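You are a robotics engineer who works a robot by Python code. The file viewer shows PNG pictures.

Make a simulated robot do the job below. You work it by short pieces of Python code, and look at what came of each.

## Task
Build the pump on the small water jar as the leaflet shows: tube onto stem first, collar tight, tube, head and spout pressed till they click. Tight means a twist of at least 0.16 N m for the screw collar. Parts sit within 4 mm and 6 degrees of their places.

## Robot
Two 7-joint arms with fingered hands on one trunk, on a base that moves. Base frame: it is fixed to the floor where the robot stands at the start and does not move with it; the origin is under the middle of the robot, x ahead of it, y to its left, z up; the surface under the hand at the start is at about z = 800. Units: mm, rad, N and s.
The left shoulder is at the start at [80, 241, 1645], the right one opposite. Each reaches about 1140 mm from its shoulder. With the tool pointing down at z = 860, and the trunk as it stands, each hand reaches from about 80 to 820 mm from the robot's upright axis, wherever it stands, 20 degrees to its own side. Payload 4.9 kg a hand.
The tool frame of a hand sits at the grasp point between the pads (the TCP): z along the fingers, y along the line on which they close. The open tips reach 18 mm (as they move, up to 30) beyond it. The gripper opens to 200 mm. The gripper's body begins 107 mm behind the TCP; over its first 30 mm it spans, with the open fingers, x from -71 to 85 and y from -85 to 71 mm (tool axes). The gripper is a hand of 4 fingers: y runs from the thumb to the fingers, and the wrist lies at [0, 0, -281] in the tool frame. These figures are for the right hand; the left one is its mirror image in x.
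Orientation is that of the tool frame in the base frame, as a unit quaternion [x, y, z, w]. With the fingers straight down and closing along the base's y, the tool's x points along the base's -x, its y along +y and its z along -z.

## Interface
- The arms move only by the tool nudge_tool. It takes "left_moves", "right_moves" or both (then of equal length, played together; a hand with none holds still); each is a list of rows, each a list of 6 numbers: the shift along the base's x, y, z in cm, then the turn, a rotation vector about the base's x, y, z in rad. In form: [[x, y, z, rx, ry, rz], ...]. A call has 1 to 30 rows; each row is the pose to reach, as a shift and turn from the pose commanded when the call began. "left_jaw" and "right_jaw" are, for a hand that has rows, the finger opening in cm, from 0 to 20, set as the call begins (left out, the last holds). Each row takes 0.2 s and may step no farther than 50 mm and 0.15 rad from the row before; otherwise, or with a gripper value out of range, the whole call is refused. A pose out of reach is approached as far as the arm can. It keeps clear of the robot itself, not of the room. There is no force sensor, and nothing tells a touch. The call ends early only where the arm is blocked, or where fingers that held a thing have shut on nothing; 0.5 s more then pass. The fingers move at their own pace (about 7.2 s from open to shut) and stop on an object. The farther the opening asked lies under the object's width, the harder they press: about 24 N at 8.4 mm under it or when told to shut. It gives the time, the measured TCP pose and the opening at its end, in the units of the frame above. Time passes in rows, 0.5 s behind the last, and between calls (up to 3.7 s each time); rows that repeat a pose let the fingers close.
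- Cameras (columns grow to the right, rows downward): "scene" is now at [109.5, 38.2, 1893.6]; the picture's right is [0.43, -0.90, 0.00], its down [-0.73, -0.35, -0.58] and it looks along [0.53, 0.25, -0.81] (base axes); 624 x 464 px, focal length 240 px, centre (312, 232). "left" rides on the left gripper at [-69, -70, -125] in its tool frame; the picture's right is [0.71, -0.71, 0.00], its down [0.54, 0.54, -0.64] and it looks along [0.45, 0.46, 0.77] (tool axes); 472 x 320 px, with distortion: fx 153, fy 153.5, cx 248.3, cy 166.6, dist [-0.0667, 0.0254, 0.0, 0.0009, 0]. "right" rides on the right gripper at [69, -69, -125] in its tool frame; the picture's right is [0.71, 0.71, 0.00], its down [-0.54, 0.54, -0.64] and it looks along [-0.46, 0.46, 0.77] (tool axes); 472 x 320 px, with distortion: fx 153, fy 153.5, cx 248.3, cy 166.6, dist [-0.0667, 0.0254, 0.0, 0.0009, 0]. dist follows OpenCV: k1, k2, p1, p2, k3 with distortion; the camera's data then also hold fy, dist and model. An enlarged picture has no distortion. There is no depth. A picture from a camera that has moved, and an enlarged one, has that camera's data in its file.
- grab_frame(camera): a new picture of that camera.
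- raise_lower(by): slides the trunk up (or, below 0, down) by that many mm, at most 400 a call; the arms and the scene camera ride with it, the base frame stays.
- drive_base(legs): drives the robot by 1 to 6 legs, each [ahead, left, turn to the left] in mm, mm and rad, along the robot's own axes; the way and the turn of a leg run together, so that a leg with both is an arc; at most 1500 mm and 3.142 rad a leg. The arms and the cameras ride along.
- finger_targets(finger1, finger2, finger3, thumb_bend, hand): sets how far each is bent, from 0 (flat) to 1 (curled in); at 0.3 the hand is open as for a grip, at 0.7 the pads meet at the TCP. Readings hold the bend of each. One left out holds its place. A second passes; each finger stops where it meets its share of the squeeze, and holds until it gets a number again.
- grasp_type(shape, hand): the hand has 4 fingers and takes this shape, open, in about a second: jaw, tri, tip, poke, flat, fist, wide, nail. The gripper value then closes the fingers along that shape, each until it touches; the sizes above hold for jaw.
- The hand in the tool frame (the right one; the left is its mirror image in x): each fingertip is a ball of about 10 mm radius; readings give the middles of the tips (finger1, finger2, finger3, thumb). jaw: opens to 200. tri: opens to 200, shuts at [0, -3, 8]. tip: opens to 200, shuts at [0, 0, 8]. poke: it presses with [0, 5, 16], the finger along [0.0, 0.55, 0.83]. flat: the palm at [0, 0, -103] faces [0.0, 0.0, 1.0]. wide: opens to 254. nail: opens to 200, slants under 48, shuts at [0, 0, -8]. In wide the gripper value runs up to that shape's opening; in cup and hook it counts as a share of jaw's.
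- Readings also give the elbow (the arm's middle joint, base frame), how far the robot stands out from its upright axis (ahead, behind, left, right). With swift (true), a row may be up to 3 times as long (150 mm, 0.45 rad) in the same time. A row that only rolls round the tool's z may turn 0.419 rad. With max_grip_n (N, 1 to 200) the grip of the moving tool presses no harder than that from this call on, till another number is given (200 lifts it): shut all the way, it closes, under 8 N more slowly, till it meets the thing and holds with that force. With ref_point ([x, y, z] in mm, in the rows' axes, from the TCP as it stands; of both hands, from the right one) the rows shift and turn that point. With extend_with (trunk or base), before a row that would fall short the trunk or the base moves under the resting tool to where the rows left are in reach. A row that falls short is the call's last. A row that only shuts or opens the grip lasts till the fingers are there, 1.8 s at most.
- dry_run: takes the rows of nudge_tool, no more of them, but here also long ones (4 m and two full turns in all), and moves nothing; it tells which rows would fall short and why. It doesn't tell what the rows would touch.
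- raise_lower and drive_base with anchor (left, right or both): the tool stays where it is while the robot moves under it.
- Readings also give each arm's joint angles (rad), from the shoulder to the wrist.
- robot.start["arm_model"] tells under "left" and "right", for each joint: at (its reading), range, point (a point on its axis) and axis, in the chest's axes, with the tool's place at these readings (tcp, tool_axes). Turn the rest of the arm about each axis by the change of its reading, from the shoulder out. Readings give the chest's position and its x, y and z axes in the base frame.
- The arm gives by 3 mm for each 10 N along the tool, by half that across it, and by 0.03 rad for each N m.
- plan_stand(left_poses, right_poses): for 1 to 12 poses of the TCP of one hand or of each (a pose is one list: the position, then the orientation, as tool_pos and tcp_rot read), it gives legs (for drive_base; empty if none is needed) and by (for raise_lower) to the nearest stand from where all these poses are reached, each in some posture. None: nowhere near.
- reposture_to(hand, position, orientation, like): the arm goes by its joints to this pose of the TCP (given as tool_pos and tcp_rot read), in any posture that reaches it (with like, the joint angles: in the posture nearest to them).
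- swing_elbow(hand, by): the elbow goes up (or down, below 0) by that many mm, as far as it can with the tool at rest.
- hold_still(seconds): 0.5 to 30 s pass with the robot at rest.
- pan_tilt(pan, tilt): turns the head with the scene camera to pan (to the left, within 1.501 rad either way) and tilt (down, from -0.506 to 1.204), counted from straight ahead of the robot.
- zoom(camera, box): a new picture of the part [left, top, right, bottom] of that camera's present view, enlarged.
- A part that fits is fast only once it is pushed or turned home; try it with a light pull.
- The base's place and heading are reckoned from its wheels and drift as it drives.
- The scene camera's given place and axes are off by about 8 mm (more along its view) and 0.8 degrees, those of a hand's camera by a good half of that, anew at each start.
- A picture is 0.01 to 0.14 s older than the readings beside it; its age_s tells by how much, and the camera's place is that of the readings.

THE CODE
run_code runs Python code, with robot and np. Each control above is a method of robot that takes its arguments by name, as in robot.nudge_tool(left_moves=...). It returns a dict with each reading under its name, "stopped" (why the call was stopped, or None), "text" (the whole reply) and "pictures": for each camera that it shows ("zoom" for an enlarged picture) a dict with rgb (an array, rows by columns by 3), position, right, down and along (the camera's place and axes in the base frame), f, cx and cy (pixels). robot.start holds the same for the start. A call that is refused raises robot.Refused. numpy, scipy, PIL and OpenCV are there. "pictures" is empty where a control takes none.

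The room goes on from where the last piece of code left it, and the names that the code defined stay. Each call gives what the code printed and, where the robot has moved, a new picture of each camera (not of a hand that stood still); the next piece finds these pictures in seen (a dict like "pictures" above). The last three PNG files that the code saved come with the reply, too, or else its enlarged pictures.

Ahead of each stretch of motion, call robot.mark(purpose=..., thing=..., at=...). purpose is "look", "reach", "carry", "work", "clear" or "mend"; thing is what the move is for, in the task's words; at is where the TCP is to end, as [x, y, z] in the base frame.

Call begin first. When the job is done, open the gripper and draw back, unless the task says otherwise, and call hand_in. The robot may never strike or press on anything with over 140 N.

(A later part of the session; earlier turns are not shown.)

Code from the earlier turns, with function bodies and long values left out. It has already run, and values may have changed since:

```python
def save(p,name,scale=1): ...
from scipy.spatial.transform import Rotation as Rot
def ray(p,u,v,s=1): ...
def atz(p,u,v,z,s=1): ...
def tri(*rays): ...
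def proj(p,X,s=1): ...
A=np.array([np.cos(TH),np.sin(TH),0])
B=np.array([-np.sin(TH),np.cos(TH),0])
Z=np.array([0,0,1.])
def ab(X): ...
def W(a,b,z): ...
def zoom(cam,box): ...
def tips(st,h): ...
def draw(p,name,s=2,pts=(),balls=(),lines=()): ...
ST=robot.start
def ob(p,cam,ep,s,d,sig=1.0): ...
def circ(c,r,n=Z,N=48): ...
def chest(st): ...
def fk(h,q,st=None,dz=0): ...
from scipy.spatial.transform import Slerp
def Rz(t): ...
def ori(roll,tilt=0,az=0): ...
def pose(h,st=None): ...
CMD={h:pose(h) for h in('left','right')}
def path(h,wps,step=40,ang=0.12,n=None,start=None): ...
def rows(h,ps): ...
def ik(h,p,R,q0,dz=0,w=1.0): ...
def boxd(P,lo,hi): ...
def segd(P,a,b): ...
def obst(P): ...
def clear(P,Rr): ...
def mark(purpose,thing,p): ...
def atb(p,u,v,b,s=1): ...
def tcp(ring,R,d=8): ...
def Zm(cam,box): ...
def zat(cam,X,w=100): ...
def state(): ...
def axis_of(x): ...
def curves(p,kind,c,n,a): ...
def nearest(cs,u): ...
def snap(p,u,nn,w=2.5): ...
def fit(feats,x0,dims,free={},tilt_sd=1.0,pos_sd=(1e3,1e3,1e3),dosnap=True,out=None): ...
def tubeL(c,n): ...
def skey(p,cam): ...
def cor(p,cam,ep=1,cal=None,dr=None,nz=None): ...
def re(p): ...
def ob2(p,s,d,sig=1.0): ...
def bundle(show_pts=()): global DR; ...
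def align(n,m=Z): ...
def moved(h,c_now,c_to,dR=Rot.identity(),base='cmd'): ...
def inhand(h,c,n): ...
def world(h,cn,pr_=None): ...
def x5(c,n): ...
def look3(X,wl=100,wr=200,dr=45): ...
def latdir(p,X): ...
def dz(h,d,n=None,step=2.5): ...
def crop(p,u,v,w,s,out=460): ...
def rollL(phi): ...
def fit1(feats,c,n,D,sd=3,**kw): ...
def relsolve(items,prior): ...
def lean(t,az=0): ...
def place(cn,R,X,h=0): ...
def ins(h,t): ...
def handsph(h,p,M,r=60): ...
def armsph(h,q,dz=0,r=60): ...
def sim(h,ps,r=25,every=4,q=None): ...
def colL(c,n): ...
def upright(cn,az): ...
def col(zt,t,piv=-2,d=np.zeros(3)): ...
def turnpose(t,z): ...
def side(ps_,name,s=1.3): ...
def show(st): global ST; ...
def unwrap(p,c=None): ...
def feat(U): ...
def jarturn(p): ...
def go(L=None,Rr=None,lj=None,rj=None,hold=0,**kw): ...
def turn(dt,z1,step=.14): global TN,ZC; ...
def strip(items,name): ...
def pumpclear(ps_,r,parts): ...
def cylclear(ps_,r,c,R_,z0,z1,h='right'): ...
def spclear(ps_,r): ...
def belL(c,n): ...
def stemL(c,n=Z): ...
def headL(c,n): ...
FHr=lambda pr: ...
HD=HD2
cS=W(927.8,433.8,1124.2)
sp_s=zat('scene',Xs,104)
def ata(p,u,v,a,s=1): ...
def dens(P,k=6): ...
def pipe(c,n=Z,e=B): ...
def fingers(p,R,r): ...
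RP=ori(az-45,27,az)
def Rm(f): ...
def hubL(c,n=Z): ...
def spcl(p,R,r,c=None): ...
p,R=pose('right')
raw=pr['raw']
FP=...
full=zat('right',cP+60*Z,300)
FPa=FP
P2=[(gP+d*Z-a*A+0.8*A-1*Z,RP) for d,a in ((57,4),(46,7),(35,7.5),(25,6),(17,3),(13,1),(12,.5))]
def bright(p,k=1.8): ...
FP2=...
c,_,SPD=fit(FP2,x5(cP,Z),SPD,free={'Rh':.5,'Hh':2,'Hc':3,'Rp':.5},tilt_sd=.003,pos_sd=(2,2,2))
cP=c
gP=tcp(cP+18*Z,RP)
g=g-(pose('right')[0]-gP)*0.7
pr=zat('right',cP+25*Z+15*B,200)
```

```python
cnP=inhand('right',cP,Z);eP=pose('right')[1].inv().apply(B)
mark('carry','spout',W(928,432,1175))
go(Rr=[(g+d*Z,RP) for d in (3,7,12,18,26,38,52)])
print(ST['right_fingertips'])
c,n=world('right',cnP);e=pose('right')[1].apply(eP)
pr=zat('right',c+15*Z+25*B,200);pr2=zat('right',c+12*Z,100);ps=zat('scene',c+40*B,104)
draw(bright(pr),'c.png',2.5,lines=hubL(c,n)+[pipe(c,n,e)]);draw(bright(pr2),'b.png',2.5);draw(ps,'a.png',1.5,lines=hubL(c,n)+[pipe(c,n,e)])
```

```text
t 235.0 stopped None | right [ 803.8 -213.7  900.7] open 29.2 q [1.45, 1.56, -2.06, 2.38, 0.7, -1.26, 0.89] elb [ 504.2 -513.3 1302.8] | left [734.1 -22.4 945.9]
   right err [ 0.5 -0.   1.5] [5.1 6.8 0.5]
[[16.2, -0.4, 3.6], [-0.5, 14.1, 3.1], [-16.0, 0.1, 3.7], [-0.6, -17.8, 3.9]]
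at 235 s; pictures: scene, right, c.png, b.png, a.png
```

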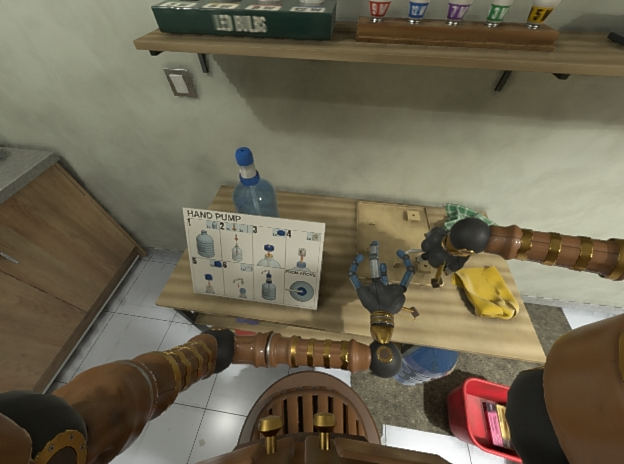

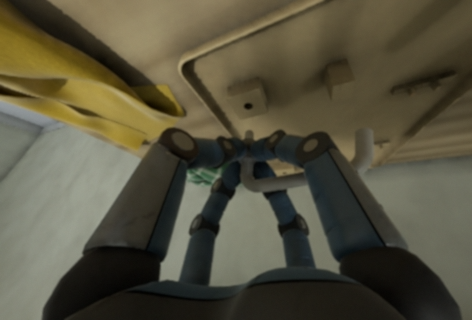

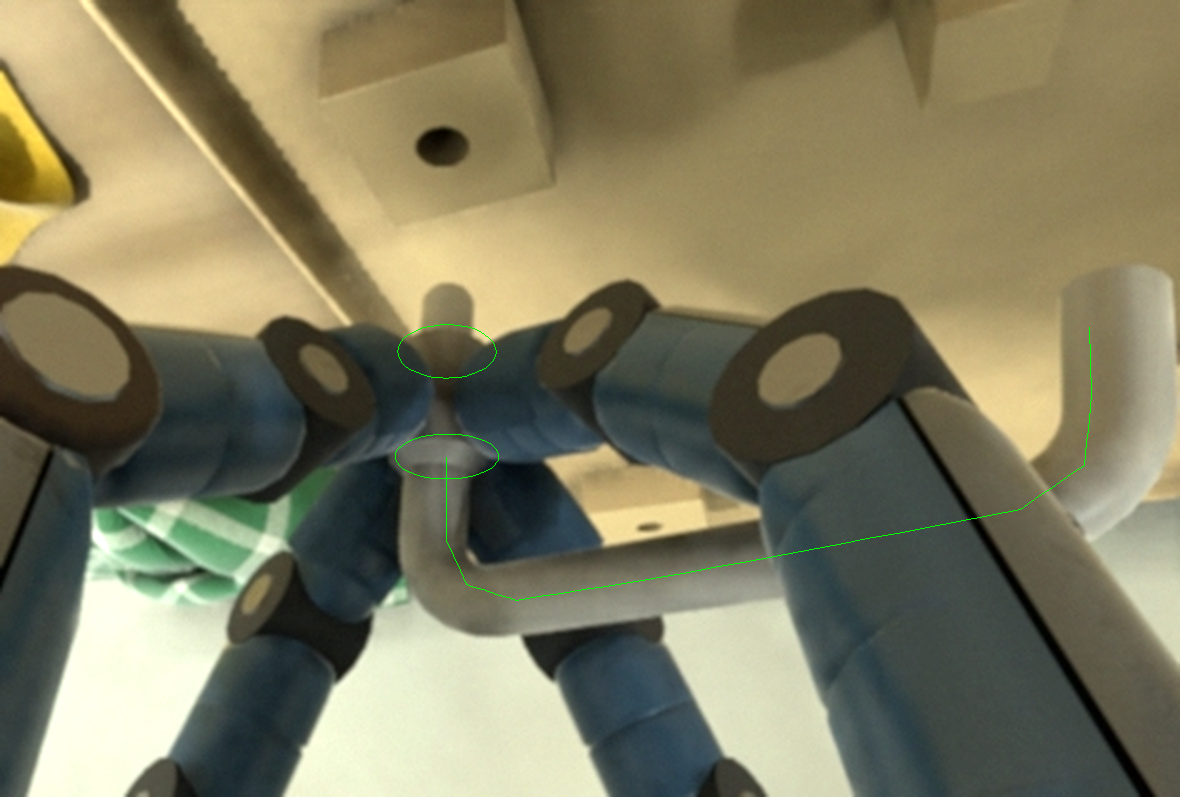

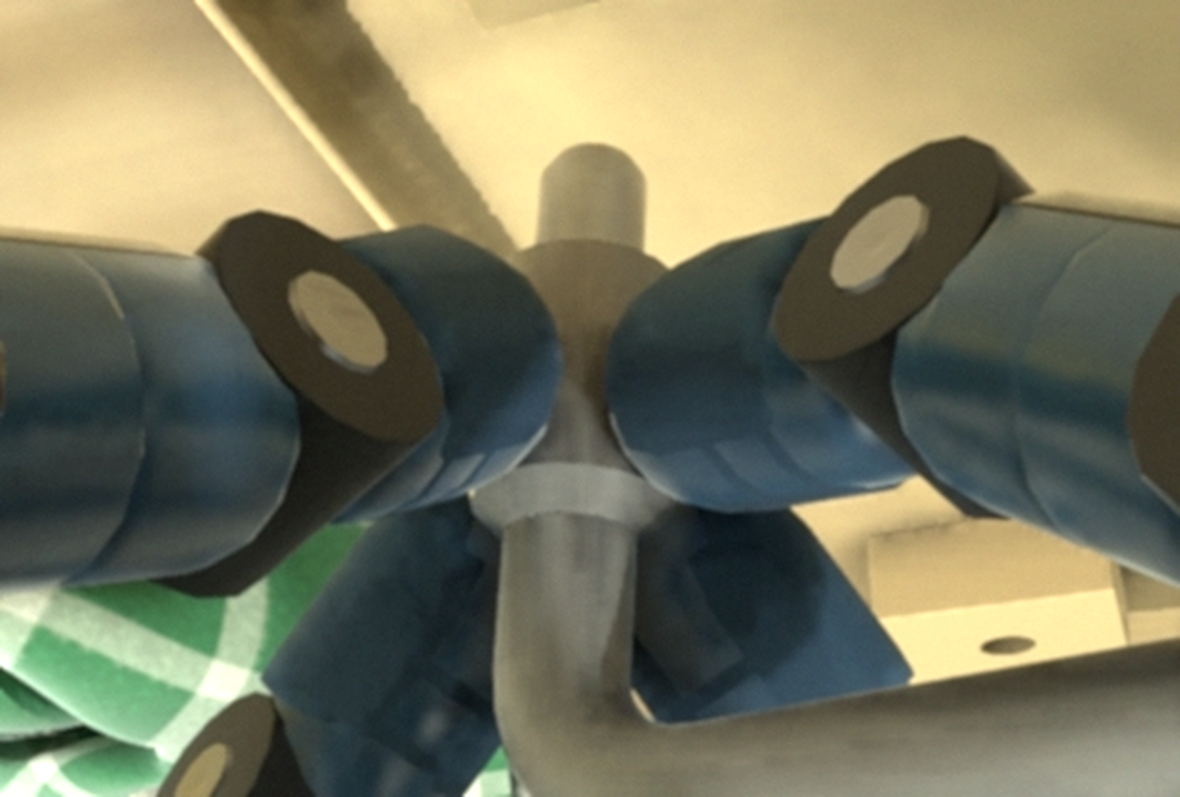

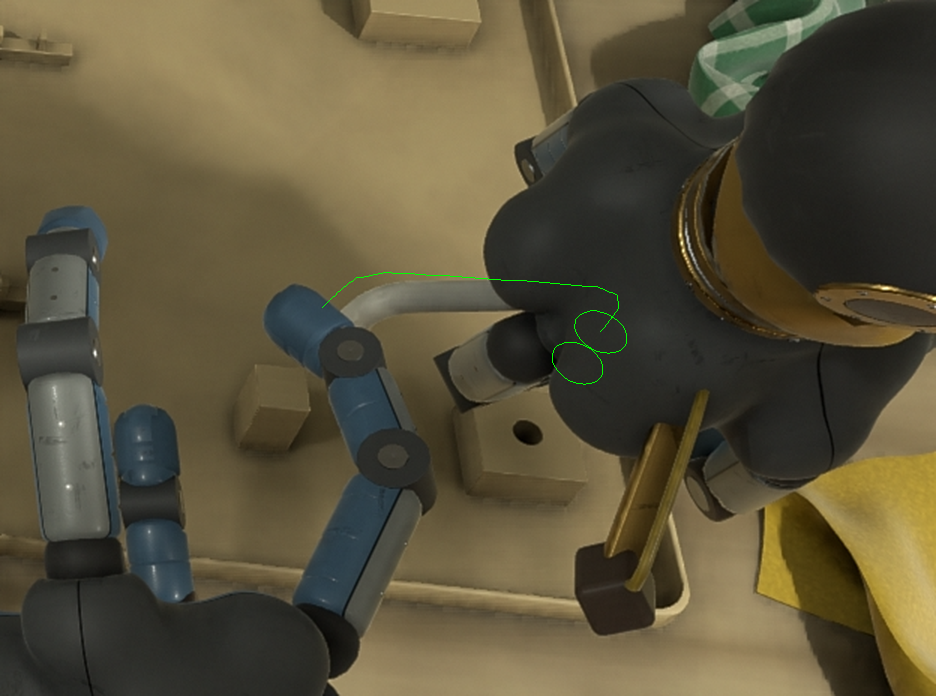

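```python
SPD.update(Rg=4.8,Lg=-13)
FG=lambda pr2:[(pr2,2.5,'s',['Rg','Lg',0],[(540,195),(538,232),(647,198),(645,236)]),(pr2,2.5,'c',[0,'Rh'],[(590,239),(535,246),(650,255)]),(pr2,2.5,'c',['Hh','Rh'],[(570,463),(520,468),(620,471),(470,503)]),(pr2,2.5,'c',['Hc','Rp'],[(570,512),(525,517),(615,522)]),(pr2,2.5,'s',['Rp','Hc',40],[(499,570),(495,660),(637,570),(634,655)]),(pr2,2.5,'c',['Lg',4.0],[(594,143)])]
c,n,D=fit(FG(pr2),x5(c,n),SPD,free={'Rg':.5,'Lg':2},tilt_sd=.1,pos_sd=(1.5,1.5,1.5))
SPD=D
ps=zat('scene',cS-20*Z,104);pl=zat('left',cS+0*Z,79)
cT=W(931,432.5,1148.5)
draw(ps,'a.png',2,lines=headL(cT,Z));draw(pl,'b.png',2.5,lines=headL(cT,Z))
strip([(zat('scene',W(929,432,1000),104),np.r_[cT[:2],0])],'c.png')
```

```text
c [804.79, -214.43, 877.29] tilt deg [-2.57, -2.37] sd [0.78, 0.27, 0.64] [0.8, 0.33] rms px 0.46 {'Rg': np.float64(4.95), 'Lg': np.float64(-14.31)}
at 235 s; pictures: a.png, b.png, c.png
```

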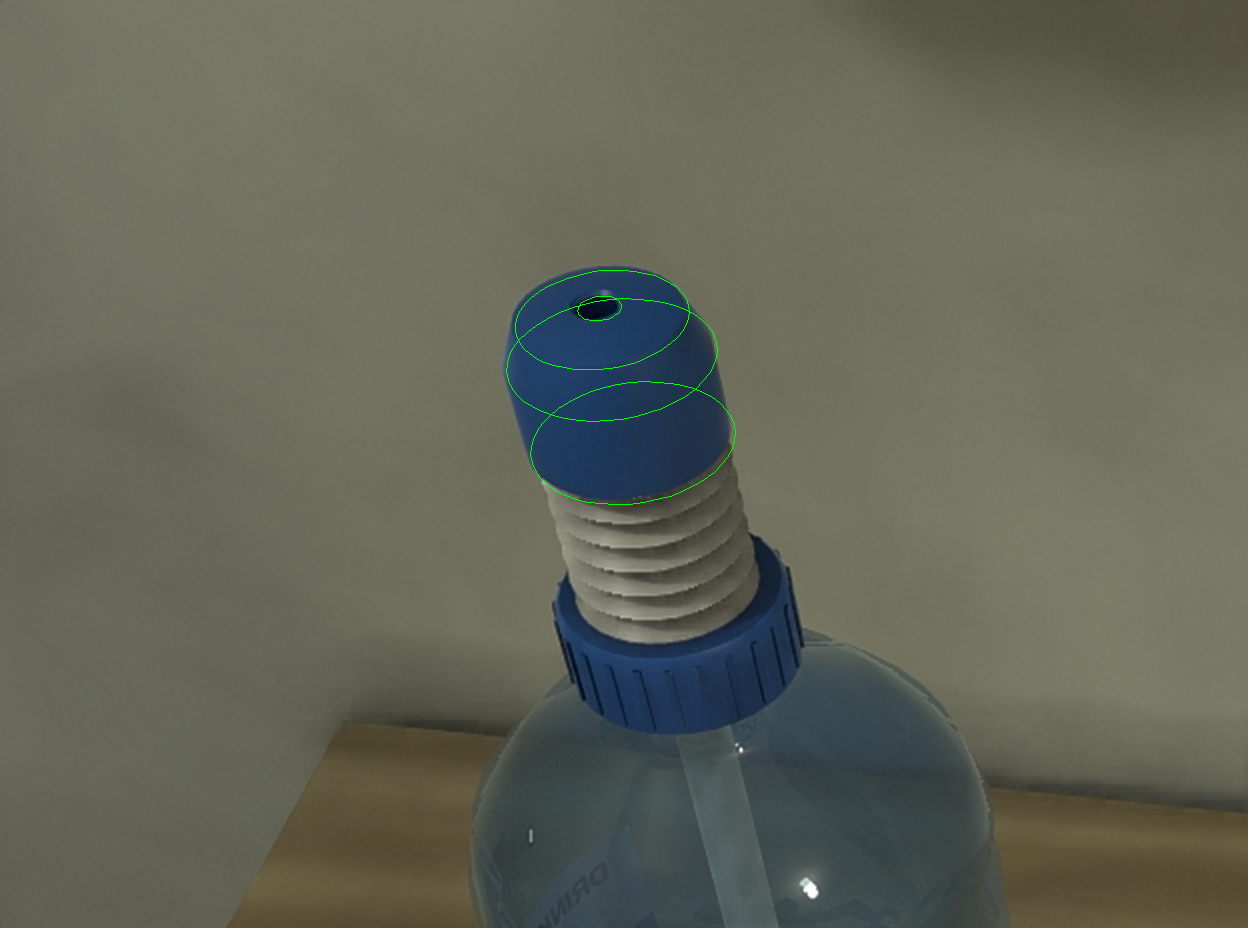

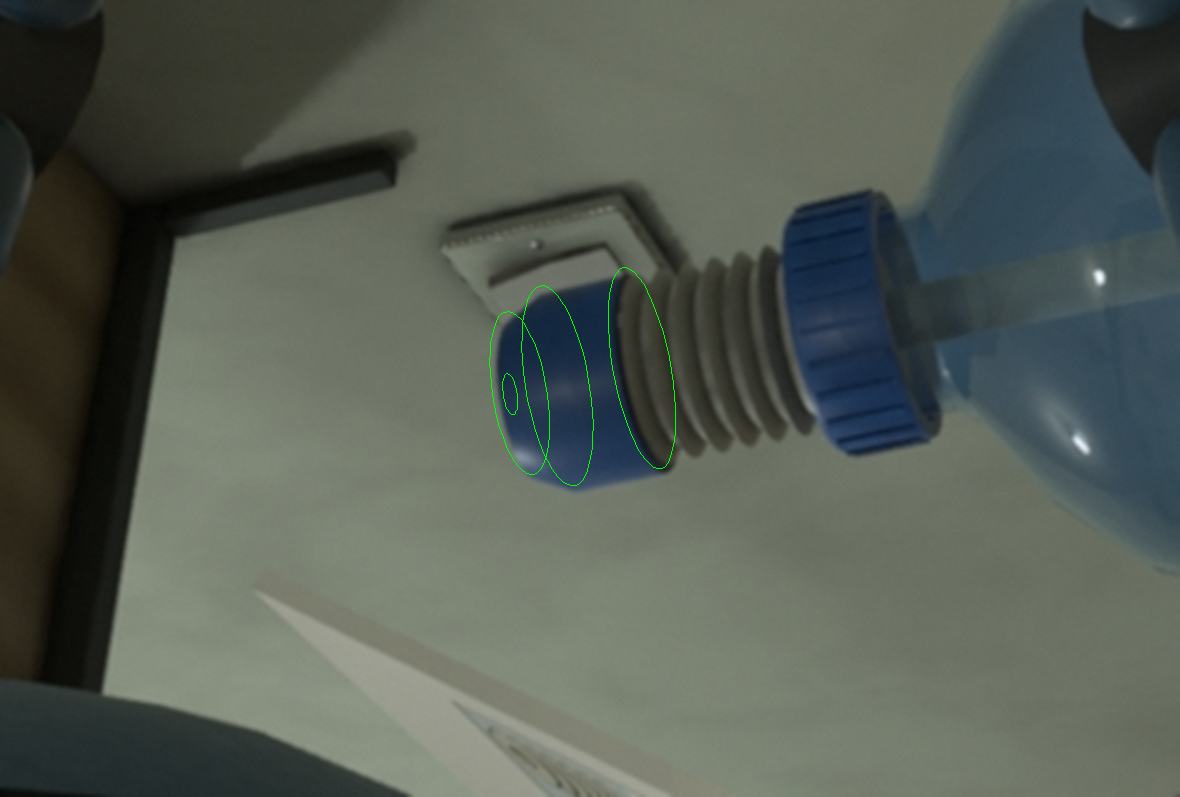

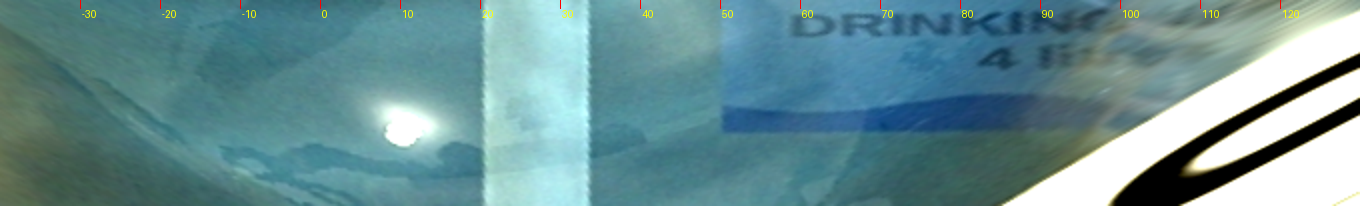

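```python
cnP=inhand('right',c,n);e=W(np.cos(np.radians(94)),np.sin(np.radians(94)),0);e-=n*(e@n);e/=np.linalg.norm(e);eP=pose('right')[1].inv().apply(e)
FT=[(ps,2,'c',['ht','Rt'],[(610,266),(545,281),(665,276)]),(ps,2,'c',[0,'rc'],[(571,308),(622,303),(597,320),(596,290)]),(ps,2,'s',['R','H','hs'],[(510,392),(525,448),(720,365),(731,415)]),(ps,2,'c',['H','R'],[(570,493),(620,500),(690,482)]),
 (pl,2.5,'s',['R','H','hs'],[(560,290),(605,280),(600,487),(650,477)]),(pl,2.5,'c',['ht','Rt'],[(497,355),(503,410),(520,460)])]
cT,nT,_=fit(FT,x5(cT,Z),HD,tilt_sd=.05)
def spR(azs):
    R=pose('right')[1];R=align(R.apply(cnP[1]))*R;v=ab(R.apply(eP));R=Rz(np.radians(azs)-np.arctan2(v[1],v[0]))*R;zz=ab(R.apply(Z));print('lean',np.degrees(np.arccos(-zz[2])),'az',np.degrees(np.arctan2(zz[1],zz[0])));return R
RPj=spR(95);pre=place(cnP,RPj,cT+9*Z,SPD['Lg']);p0=CMD['right'][0]
def Rm(f): return Slerp([0,1],Rot.concatenate([RP,RPj]))(f)
P1=path('right',[(p0+60*Z+25*A,RP),(W(870,-140,1070),Rm(.3)),(W(880,60,1160),Rm(.7)),(pre[0]+4*Z-170*B-35*A,RPj),(pre[0]+2*Z-18*B-2*A,RPj)],step=42)+[(pre[0]+.5*Z-4*B,RPj),pre]
print(ab(pre[0]));q=sim('right',P1,r=18,every=4)
PL,rl=armsph('left',ST['left_joint angles'],r=60)
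o=[]
for pq in P1:
    c,n=world('right',cnP,pq);S=np.r_[pipe(c,n,pq[1].apply(eP)),[c+(SPD['Lg']+5)*n]];rad=np.linalg.norm((S-cT)[:,:2],axis=1)
    o.append((int((np.linalg.norm(S[:,None]-PL[None],axis=2)-rl[None]).min()-6),int(np.hypot(np.maximum(rad-27,0),np.maximum(S[:,2]-cT[2],0)).min()-5)))
print(o)
print(robot.dry_run(right_moves=rows('right',P1))['text'][:200])
```

```text
c [932.19, 434.21, 1148.66] tilt deg [0.06, -0.19] sd [0.53, 0.38, 0.29] [0.83, 0.73] rms px 1.33 {}
lean 25.040424314870748 az -24.25369557214348
[ 932.2  435.9 1195.4]
3 [1.3, 1.75, -1.74, 2.32, 1.11, -1.35, 0.86] shelf 144
7 [0.98, 1.85, -1.58, 2.22, 1.35, -1.52, 1.01] shelf 95
11 [0.59, 1.9, -1.57, 1.97, 1.47, -1.63, 1.1] shelf 54
15 [0.2, 1.89, -1.63, 1.58, 1.49, -1.69, 1.07] shelf 26
19 [-0.16, 1.83, -1.71, 1.07, 1.44, -1.69, 0.9] shelf 11
20 [-0.17, 1.83, -1.71, 1.05, 1.44, -1.69, 0.89] shelf 12
min {'shelf': 11, 'wall': 164, 'table': 113, 'leaf': 141, 'jar': 137, 'other': 45, 'ik': 0}
[(70, 530), (79, 525), (94, 505), (119, 476), (128, 446), (137, 415), (152, 379), (154, 339), (161, 298), (177, 258), (199, 219), (227, 180), (258, 143), (291, 106), (323, 73), (357, 47), (393, 38), (430, 32), (469, 11), (481, 9), (484, 9)]
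every row is in reach
right fingertips at the last pose, as now bent (base frame): [[820.0, 625.0, 1188.0], [839.0, 622.0, 1198.0], [838.0, 600.0, 1198.0], [816.0, 601.0, 1188.0]]
at 235 s; pictures: scene
```

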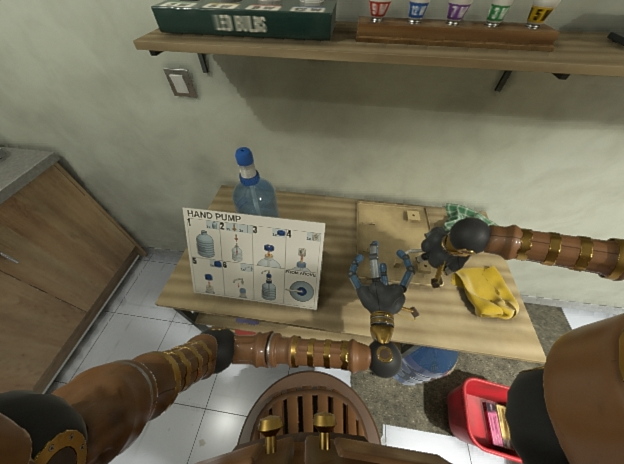

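```python
RPj=lean(1.3,0)*spR(95);cT=W(931.5,434,1148.7);pre=place(cnP,RPj,cT+8*Z-1*A,SPD['Lg'])
P1=path('right',[(p0+60*Z+25*A,RP),(W(870,-140,1070),Rm(.3)),(W(880,60,1160),Rm(.7)),(pre[0]+4*Z-170*B-35*A,RPj),(pre[0]+2*Z-26*B-4*A,RPj)],step=42)+[(pre[0]+1*Z-9*B-1.5*A,RPj),(pre[0]+.3*Z-2*B,RPj),pre]
q=sim('right',P1,r=18,every=40)
go(Rr=P1);print(ST['right_fingertips'])
c,n=world('right',cnP)
ps=zat('scene',cT+20*Z+20*B,104); pl=zat('left',cT+15*Z,79); pr=zat('right',cT+15*Z,140)
for p,nm,s in((ps,'a',2),(pl,'b',2.5),(pr,'c',2.5)): draw(bright(p,1.6),nm+'.png',s)
print(ab(c+SPD['Lg']*n),ab(n)*57.3)
```

```text
lean 25.040424314870748 az -24.25369557214348
21 [-0.16, 1.83, -1.71, 1.09, 1.42, -1.69, 0.92] shelf 19
min {'shelf': 19, 'wall': 168, 'table': 113, 'leaf': 141, 'jar': 136, 'other': 45, 'ik': 0}
t 240.3 stopped None | right [ 930.1  436.1 1195.9] open 29.9 q [-0.13, 1.84, -1.7, 1.14, 1.43, -1.69, 0.95] elb [ 720.4   76.1 1441.7] | left [733.8 -18.8 946.9]
   right err [0.4 0.5 1.5] [ 1.8  5.  -3.3]
[[16.2, -0.4, 3.6], [-0.5, 14.1, 3.1], [-16.0, 0.1, 3.7], [-0.6, -17.8, 3.9]]
[ 930.8  434.5 1158.2] [-1.  -0.1 57.3]
at 240 s; pictures: scene, right, a.png, b.png, c.png
```

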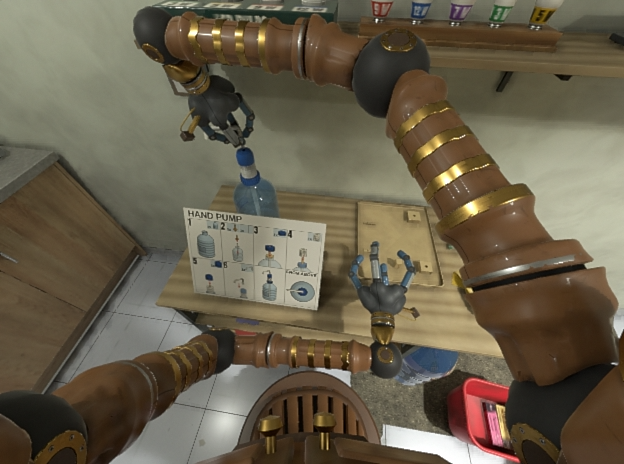

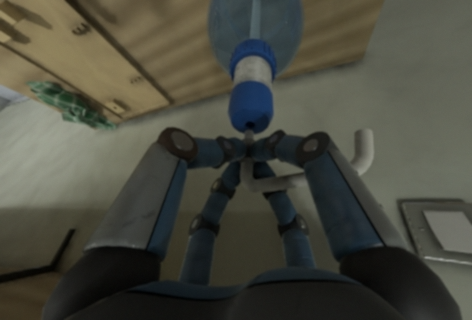

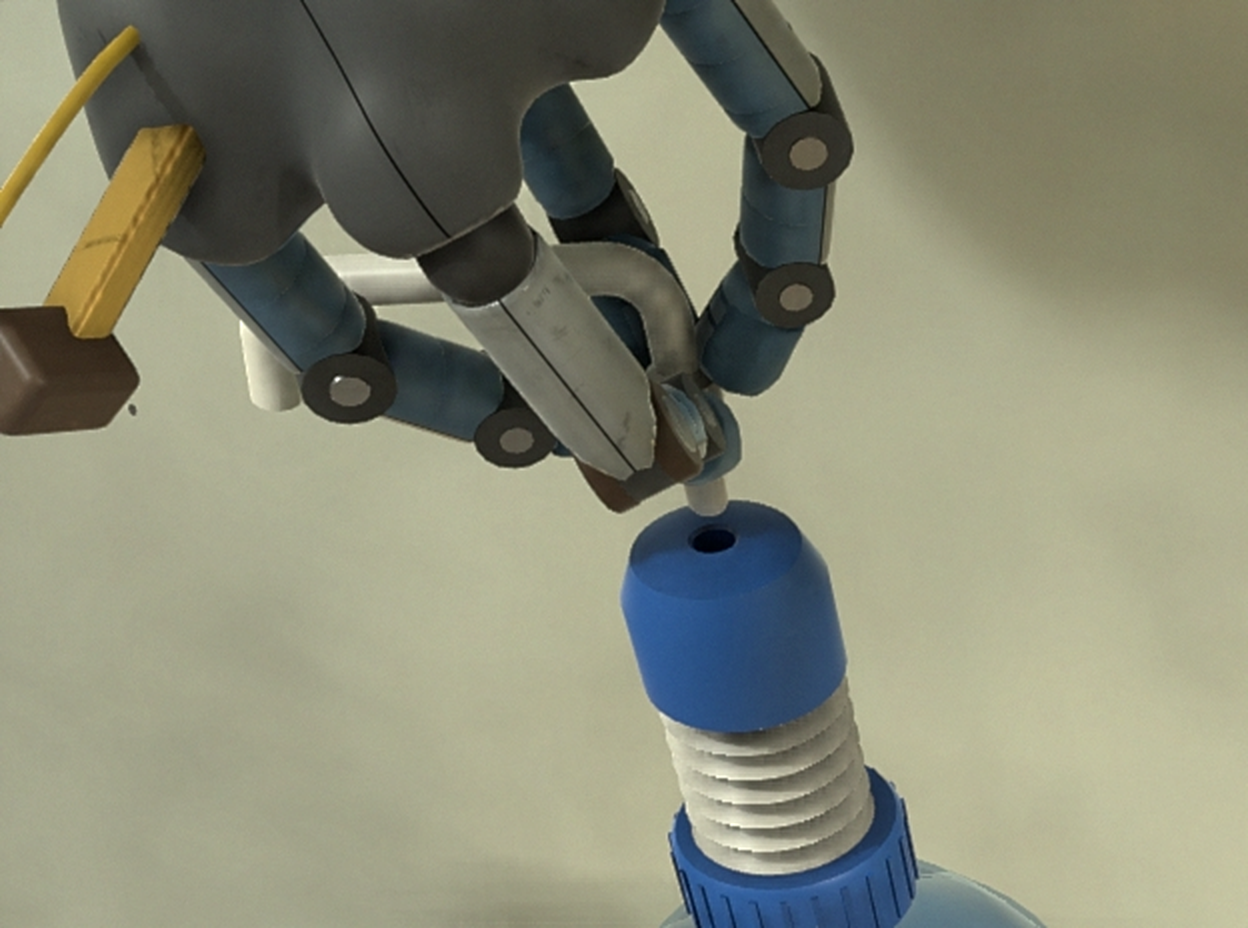

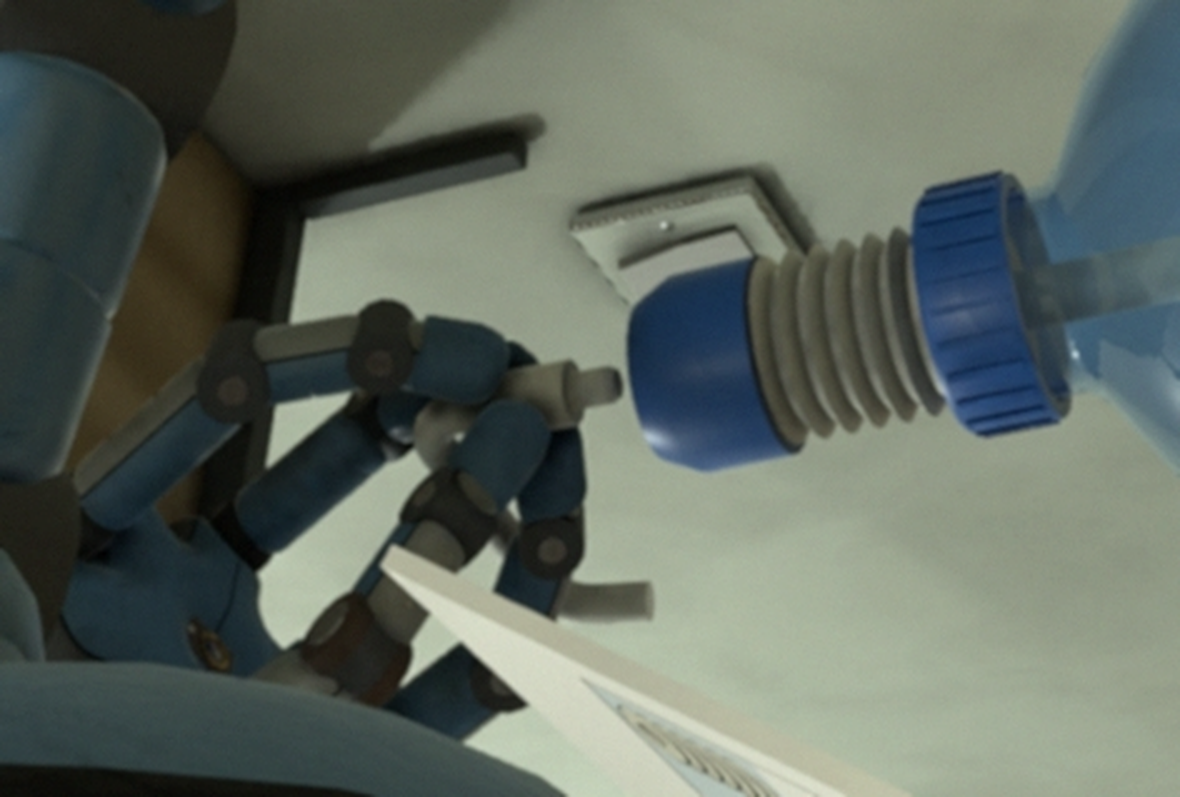

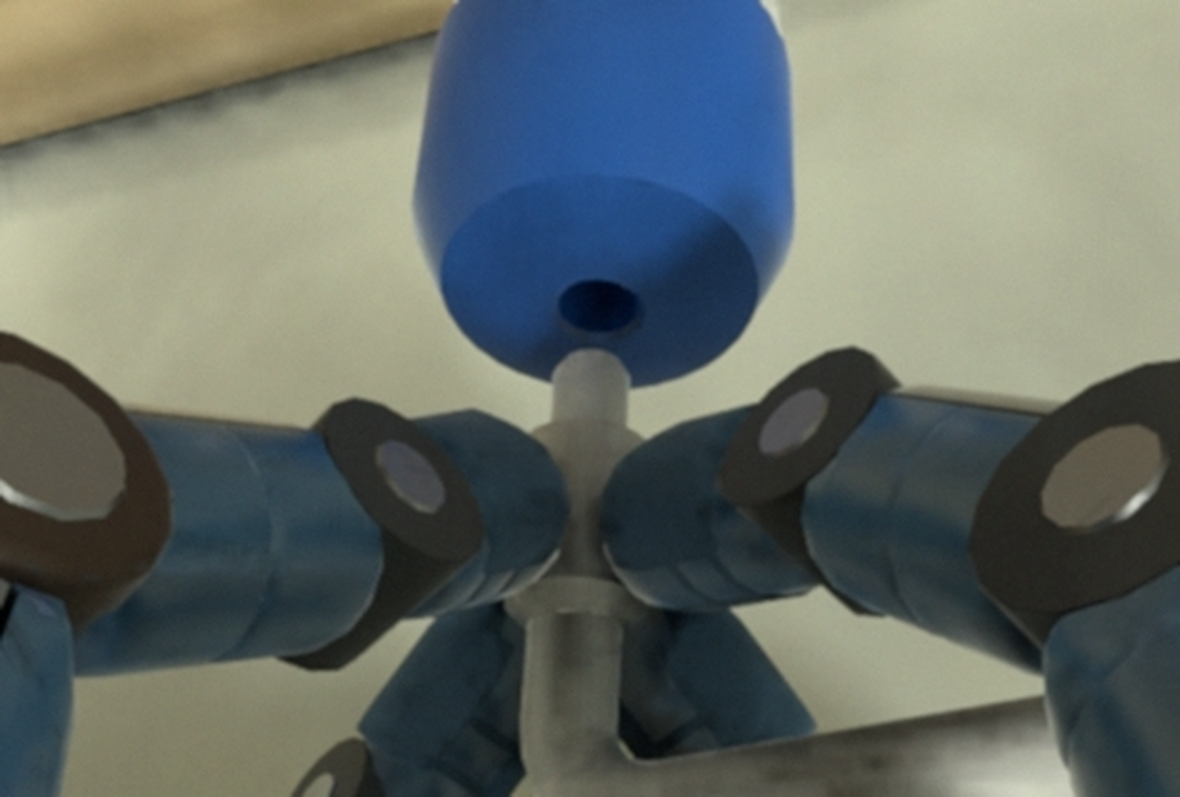

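```python
Fp={'r':[(pr,2.5,'s',['Rg','Lg',0],[(553,390),(552,412),(629,395),(628,415)]),(pr,2.5,'c',['Lg',4.0],[(592,349)]),(pr,2.5,'c',['Hh','Rh'],[(574,577),(540,580),(610,583)]),(pr,2.5,'c',['Hc','Rp'],[(574,613)]),(pr,2.5,'s',['Rp','Hc',40],[(524,650),(521,715),(622,650),(619,712)])],
 'l':[(pl,2.5,'s',['Rg','Lg',0],[(590,369),(603,367),(595,405),(607,403)]),(pl,2.5,'p',['Lg'],[(615,383)]),(pl,2.5,'s',['Rh',0,'Hh'],[(555,362),(542,364),(520,369),(565,428)])],
 's':[(ps,2,'s',['Rg','Lg',0],[(686,493),(726,486)]),(ps,2,'c',['Lg',4.0],[(711,516)]),(ps,2,'s',['Rp','Hc',40],[(648,345),(692,320)])]}
Ft={'r':[(pr,2.5,'c',['ht','Rt'],[(441,275),(602,174),(758,285),(500,364),(700,370),(500,197),(700,201)]),(pr,2.5,'c',['hs','R'],[(414,200),(795,210)]),(pr,2.5,'c',[-1,5.5],[(558,306),(640,307),(598,332)])],
 'l':[(pl,2.5,'s',['R','H','hs'],[(690,272),(735,262),(730,467),(780,457)]),(pl,2.5,'c',['ht','Rt'],[(627,340),(632,392),(650,443)])],
 's':[(ps,2,'c',['ht','Rt'],[(750,501),(660,517),(785,514),(700,599)]),(ps,2,'c',[-1,5.5],[(691,542),(736,539),(714,553)]),(ps,2,'s',['R','H','hs'],[(627,625),(642,680),(835,597),(845,645)]),(ps,2,'c',['H','R'],[(690,725),(740,732),(810,712)])]}
cam={'r':pr,'l':pl,'s':ps}
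c,n,D=fit(sum(Fp.values(),[]),x5(c,n),SPD,free={'Lg':1},tilt_sd=.05);SPD=D;cT,nT,_=fit(sum(Ft.values(),[]),x5(cT,Z),HD,tilt_sd=.005)
for k in 'rl': fit(Fp[k],x5(c,n),SPD,tilt_sd=.05,pos_sd=(2,2,2));fit(Ft[k],x5(cT,Z),HD,tilt_sd=.05,pos_sd=(2,2,2))
it=[]
for k in 'rls':
    cb,r1=fit1(Fp[k],c,n,SPD,sd=2);cs,r2=fit1(Ft[k],cT,Z,HD,sd=2);print(k,ab(cb+SPD['Lg']*n),ab(cs),r1,r2);it.append((cam[k],cT,cb+SPD['Lg']*n-cs))
off=relsolve(it,c+SPD['Lg']*n-cT)
Nz,er=tri(ray(ps,276,399,2),ray(pl,648,601,2.5));v=ab(Nz-c);print('nozzle',v,er,np.degrees(np.arctan2(v[1],v[0])))
```

```text
c [932.34, 433.19, 1170.94] tilt deg [0.86, -0.98] sd [0.15, 0.1, 0.23] [0.52, 0.26] rms px 0.56 {'Lg': np.float64(-13.87)}
c [931.71, 434.07, 1148.27] tilt deg [-0.33, 0.01] sd [0.19, 0.09, 0.2] [0.36, 0.24] rms px 0.81 {}
c [929.73, 434.17, 1172.76] tilt deg [-0.2, -0.49] sd [1.35, 0.49, 1.0] [0.86, 0.38] rms px 0.39 {}
c [931.21, 434.12, 1148.42] tilt deg [-0.14, -0.34] sd [0.48, 0.2, 0.45] [0.48, 0.52] rms px 0.32 {}
c [932.12, 433.12, 1170.96] tilt deg [0.3, -0.69] sd [0.97, 1.6, 0.85] [1.73, 2.53] rms px 0.28 {}
c [932.08, 435.37, 1148.23] tilt deg [-0.64, -0.58] sd [1.27, 1.91, 1.06] [1.84, 2.15] rms px 0.32 {}
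r [ 930.8  434.  1157.8] [ 931.2  434.2 1148.4]  px 0.46   px 0.35 
l [ 932.   433.4 1157.1] [ 932.3  435.4 1148. ]  px 0.31   px 0.33 
s [ 932.5  433.3 1157.5] [ 933.1  434.4 1148.2]  px 0.17   px 0.28 
right lat [-0.3 -0.9  0. ] 0.34 vert [-0.6  0.2 -0.8] -7.11
left lat [ 0.9 -0.5  0. ] 0.81 vert [ 0.2  0.3 -0.9] -9.2
scene lat [ 0.4 -0.9  0. ] 0.75 vert [-0.5 -0.2 -0.8] -7.33
offset [ 0.5 -0.6  9. ] prior [ 0.4 -0.6  8.8]
nozzle [-16.1  98.6  16.9] [0.2, 0.2] 99.25998913578594
at 240 s; pictures: none, as the robot has not moved
```

```python
n=W(np.radians(.4),np.radians(-.7),1);n/=np.linalg.norm(n);tip=cT+off;cnP=inhand('right',tip-SPD['Lg']*n,n)
tg=moved('right',tip,cT+3*Z,Rz(np.radians(-3.8))*align(n))
P2=path('right',[tg],n=4);sim('right',P2,r=18,every=40)
go(Rr=P2)
c,n=world('right',cnP);print(ab(c+SPD['Lg']*n-cT),ab(n)*57.3)
ps=zat('scene',cT+20*Z+20*B,104); pl=zat('left',cT+15*Z,79); pr=zat('right',cT+8*Z,100)
for p,nm,s in((ps,'a',2),(pl,'b',2.5),(pr,'c',2.5)): draw(bright(p,1.6),nm+'.png',s)
```

```text
3 [-0.18, 1.82, -1.73, 1.06, 1.42, -1.71, 0.97] shelf 22
min {'shelf': 20, 'wall': 167, 'table': 362, 'leaf': 174, 'jar': 130, 'other': 288, 'ik': 0}
t 241.5 stopped None | right [ 928.4  438.5 1189.4] open 29.9 q [-0.17, 1.83, -1.72, 1.09, 1.43, -1.72, 0.99] elb [ 718.3   89.5 1436.7] | left [733.8 -18.4 946.9]
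   right err [-0.7  1.6  1.1] [-3.8  6.6 -3.7]
[-1.2  0.9  2.6] [ 0.1  0.3 57.3]
at 241 s; pictures: scene, right, a.png, b.png, c.png
```

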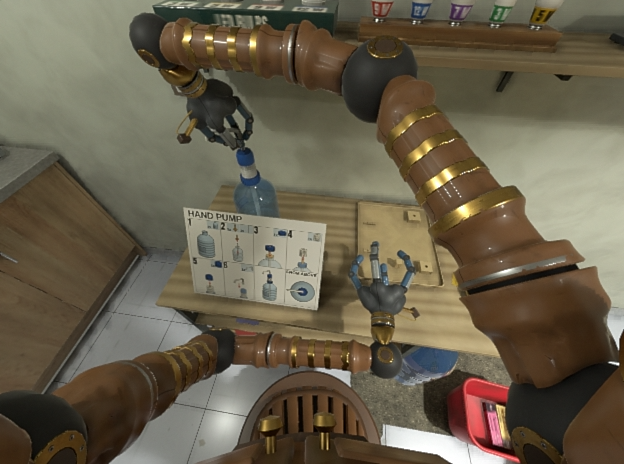

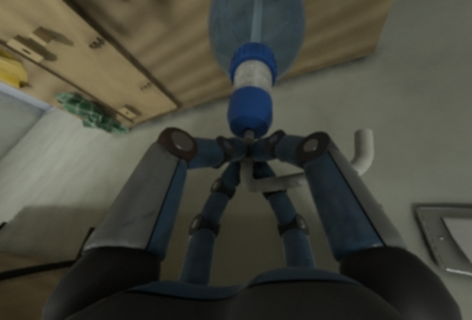

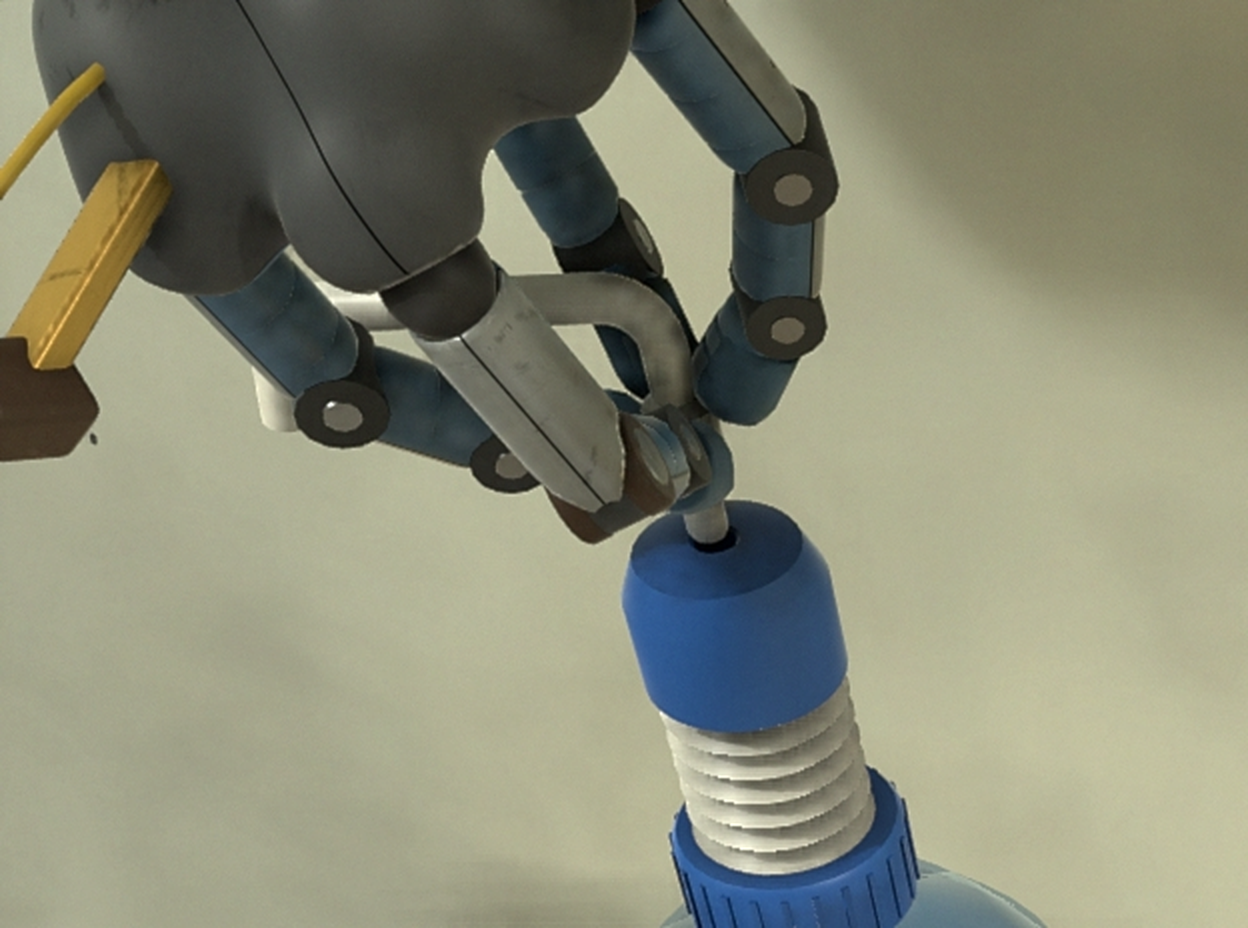

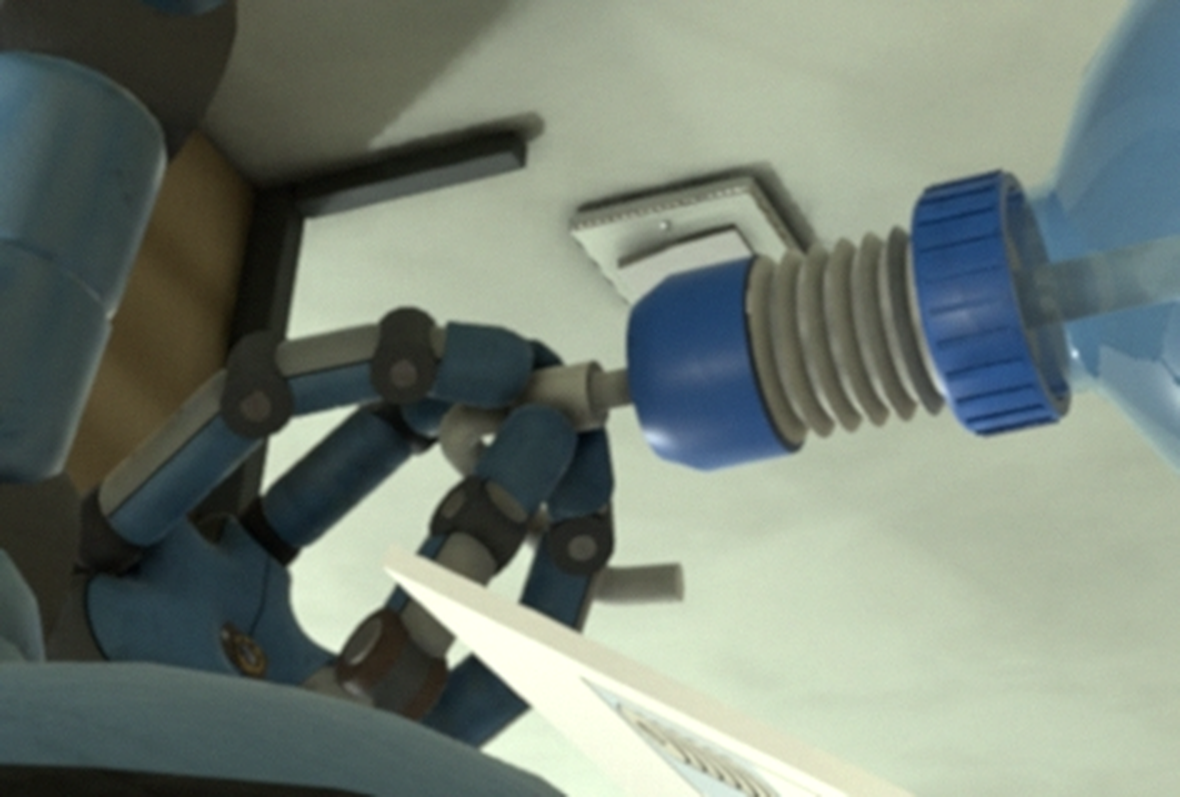

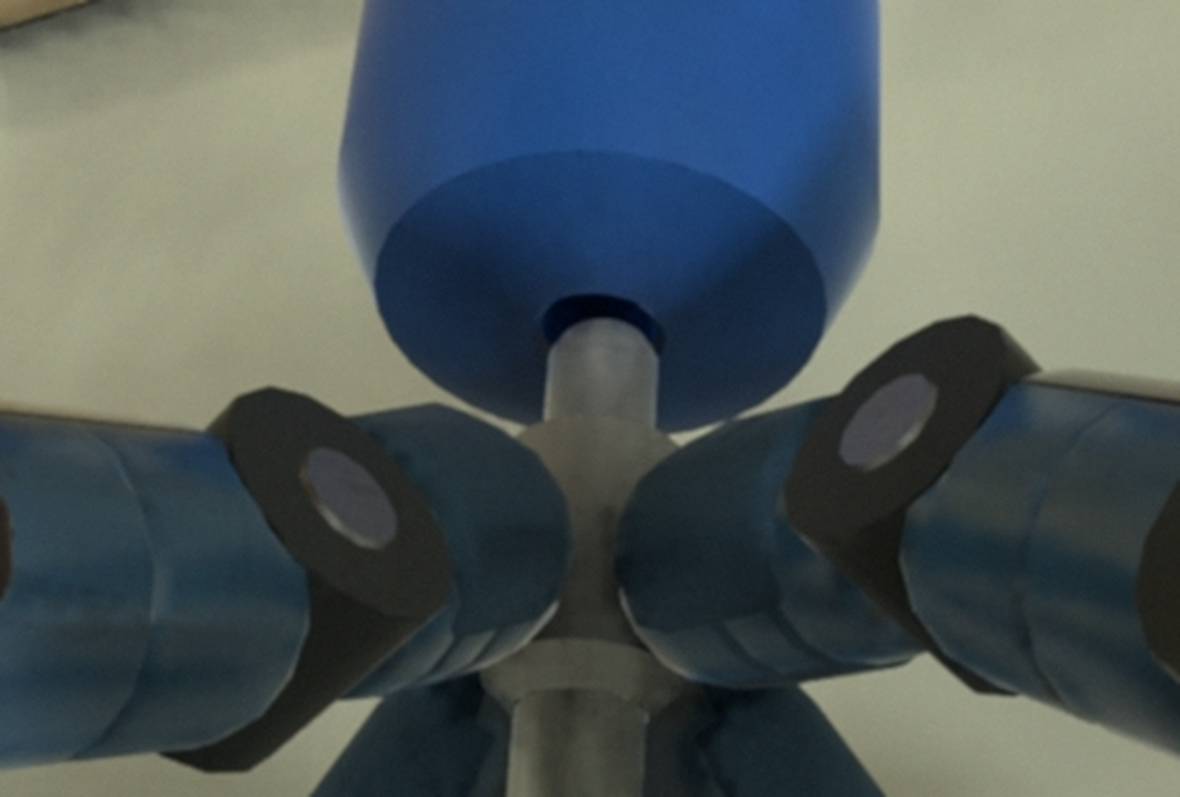

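```python
pA,RA=pose('right');b0=CMD['right'][0]+0.65*A-0.35*B;RPj=CMD['right'][1]
dl=RPj.apply(Z).copy();dl[2]=0;dl/=np.linalg.norm(dl)
mark('work','spout',pA-16.5*Z)
go(Rr=[(b0-d*Z,RPj) for d in (2,4.5,7,9.5,12)]);print(ab(pose('right')[0]-pA),ST['right_fingertips'])
pl=zat('left',cT+15*Z,79); pr=zat('right',cT+8*Z,100)
for p,nm,s in((pl,'b',2.5),(pr,'c',2)): draw(bright(p,1.6),nm+'.png',s)
```

```text
t 242.9 stopped None | right [ 930.3  436.8 1178.4] open 29.9 q [-0.16, 1.82, -1.72, 1.1, 1.42, -1.71, 1.0] elb [ 723.5   89.5 1429.1] | left [733.8 -18.7 946.9]
   right err [0.6 0.2 2.1] [-1.   6.9 -3.2]
[  1.9  -1.7 -11. ] [[16.2, -0.4, 3.6], [-0.5, 14.1, 3.1], [-16.0, 0.1, 3.7], [-0.6, -17.8, 3.9]]
at 243 s; pictures: scene, right, b.png, c.png
```

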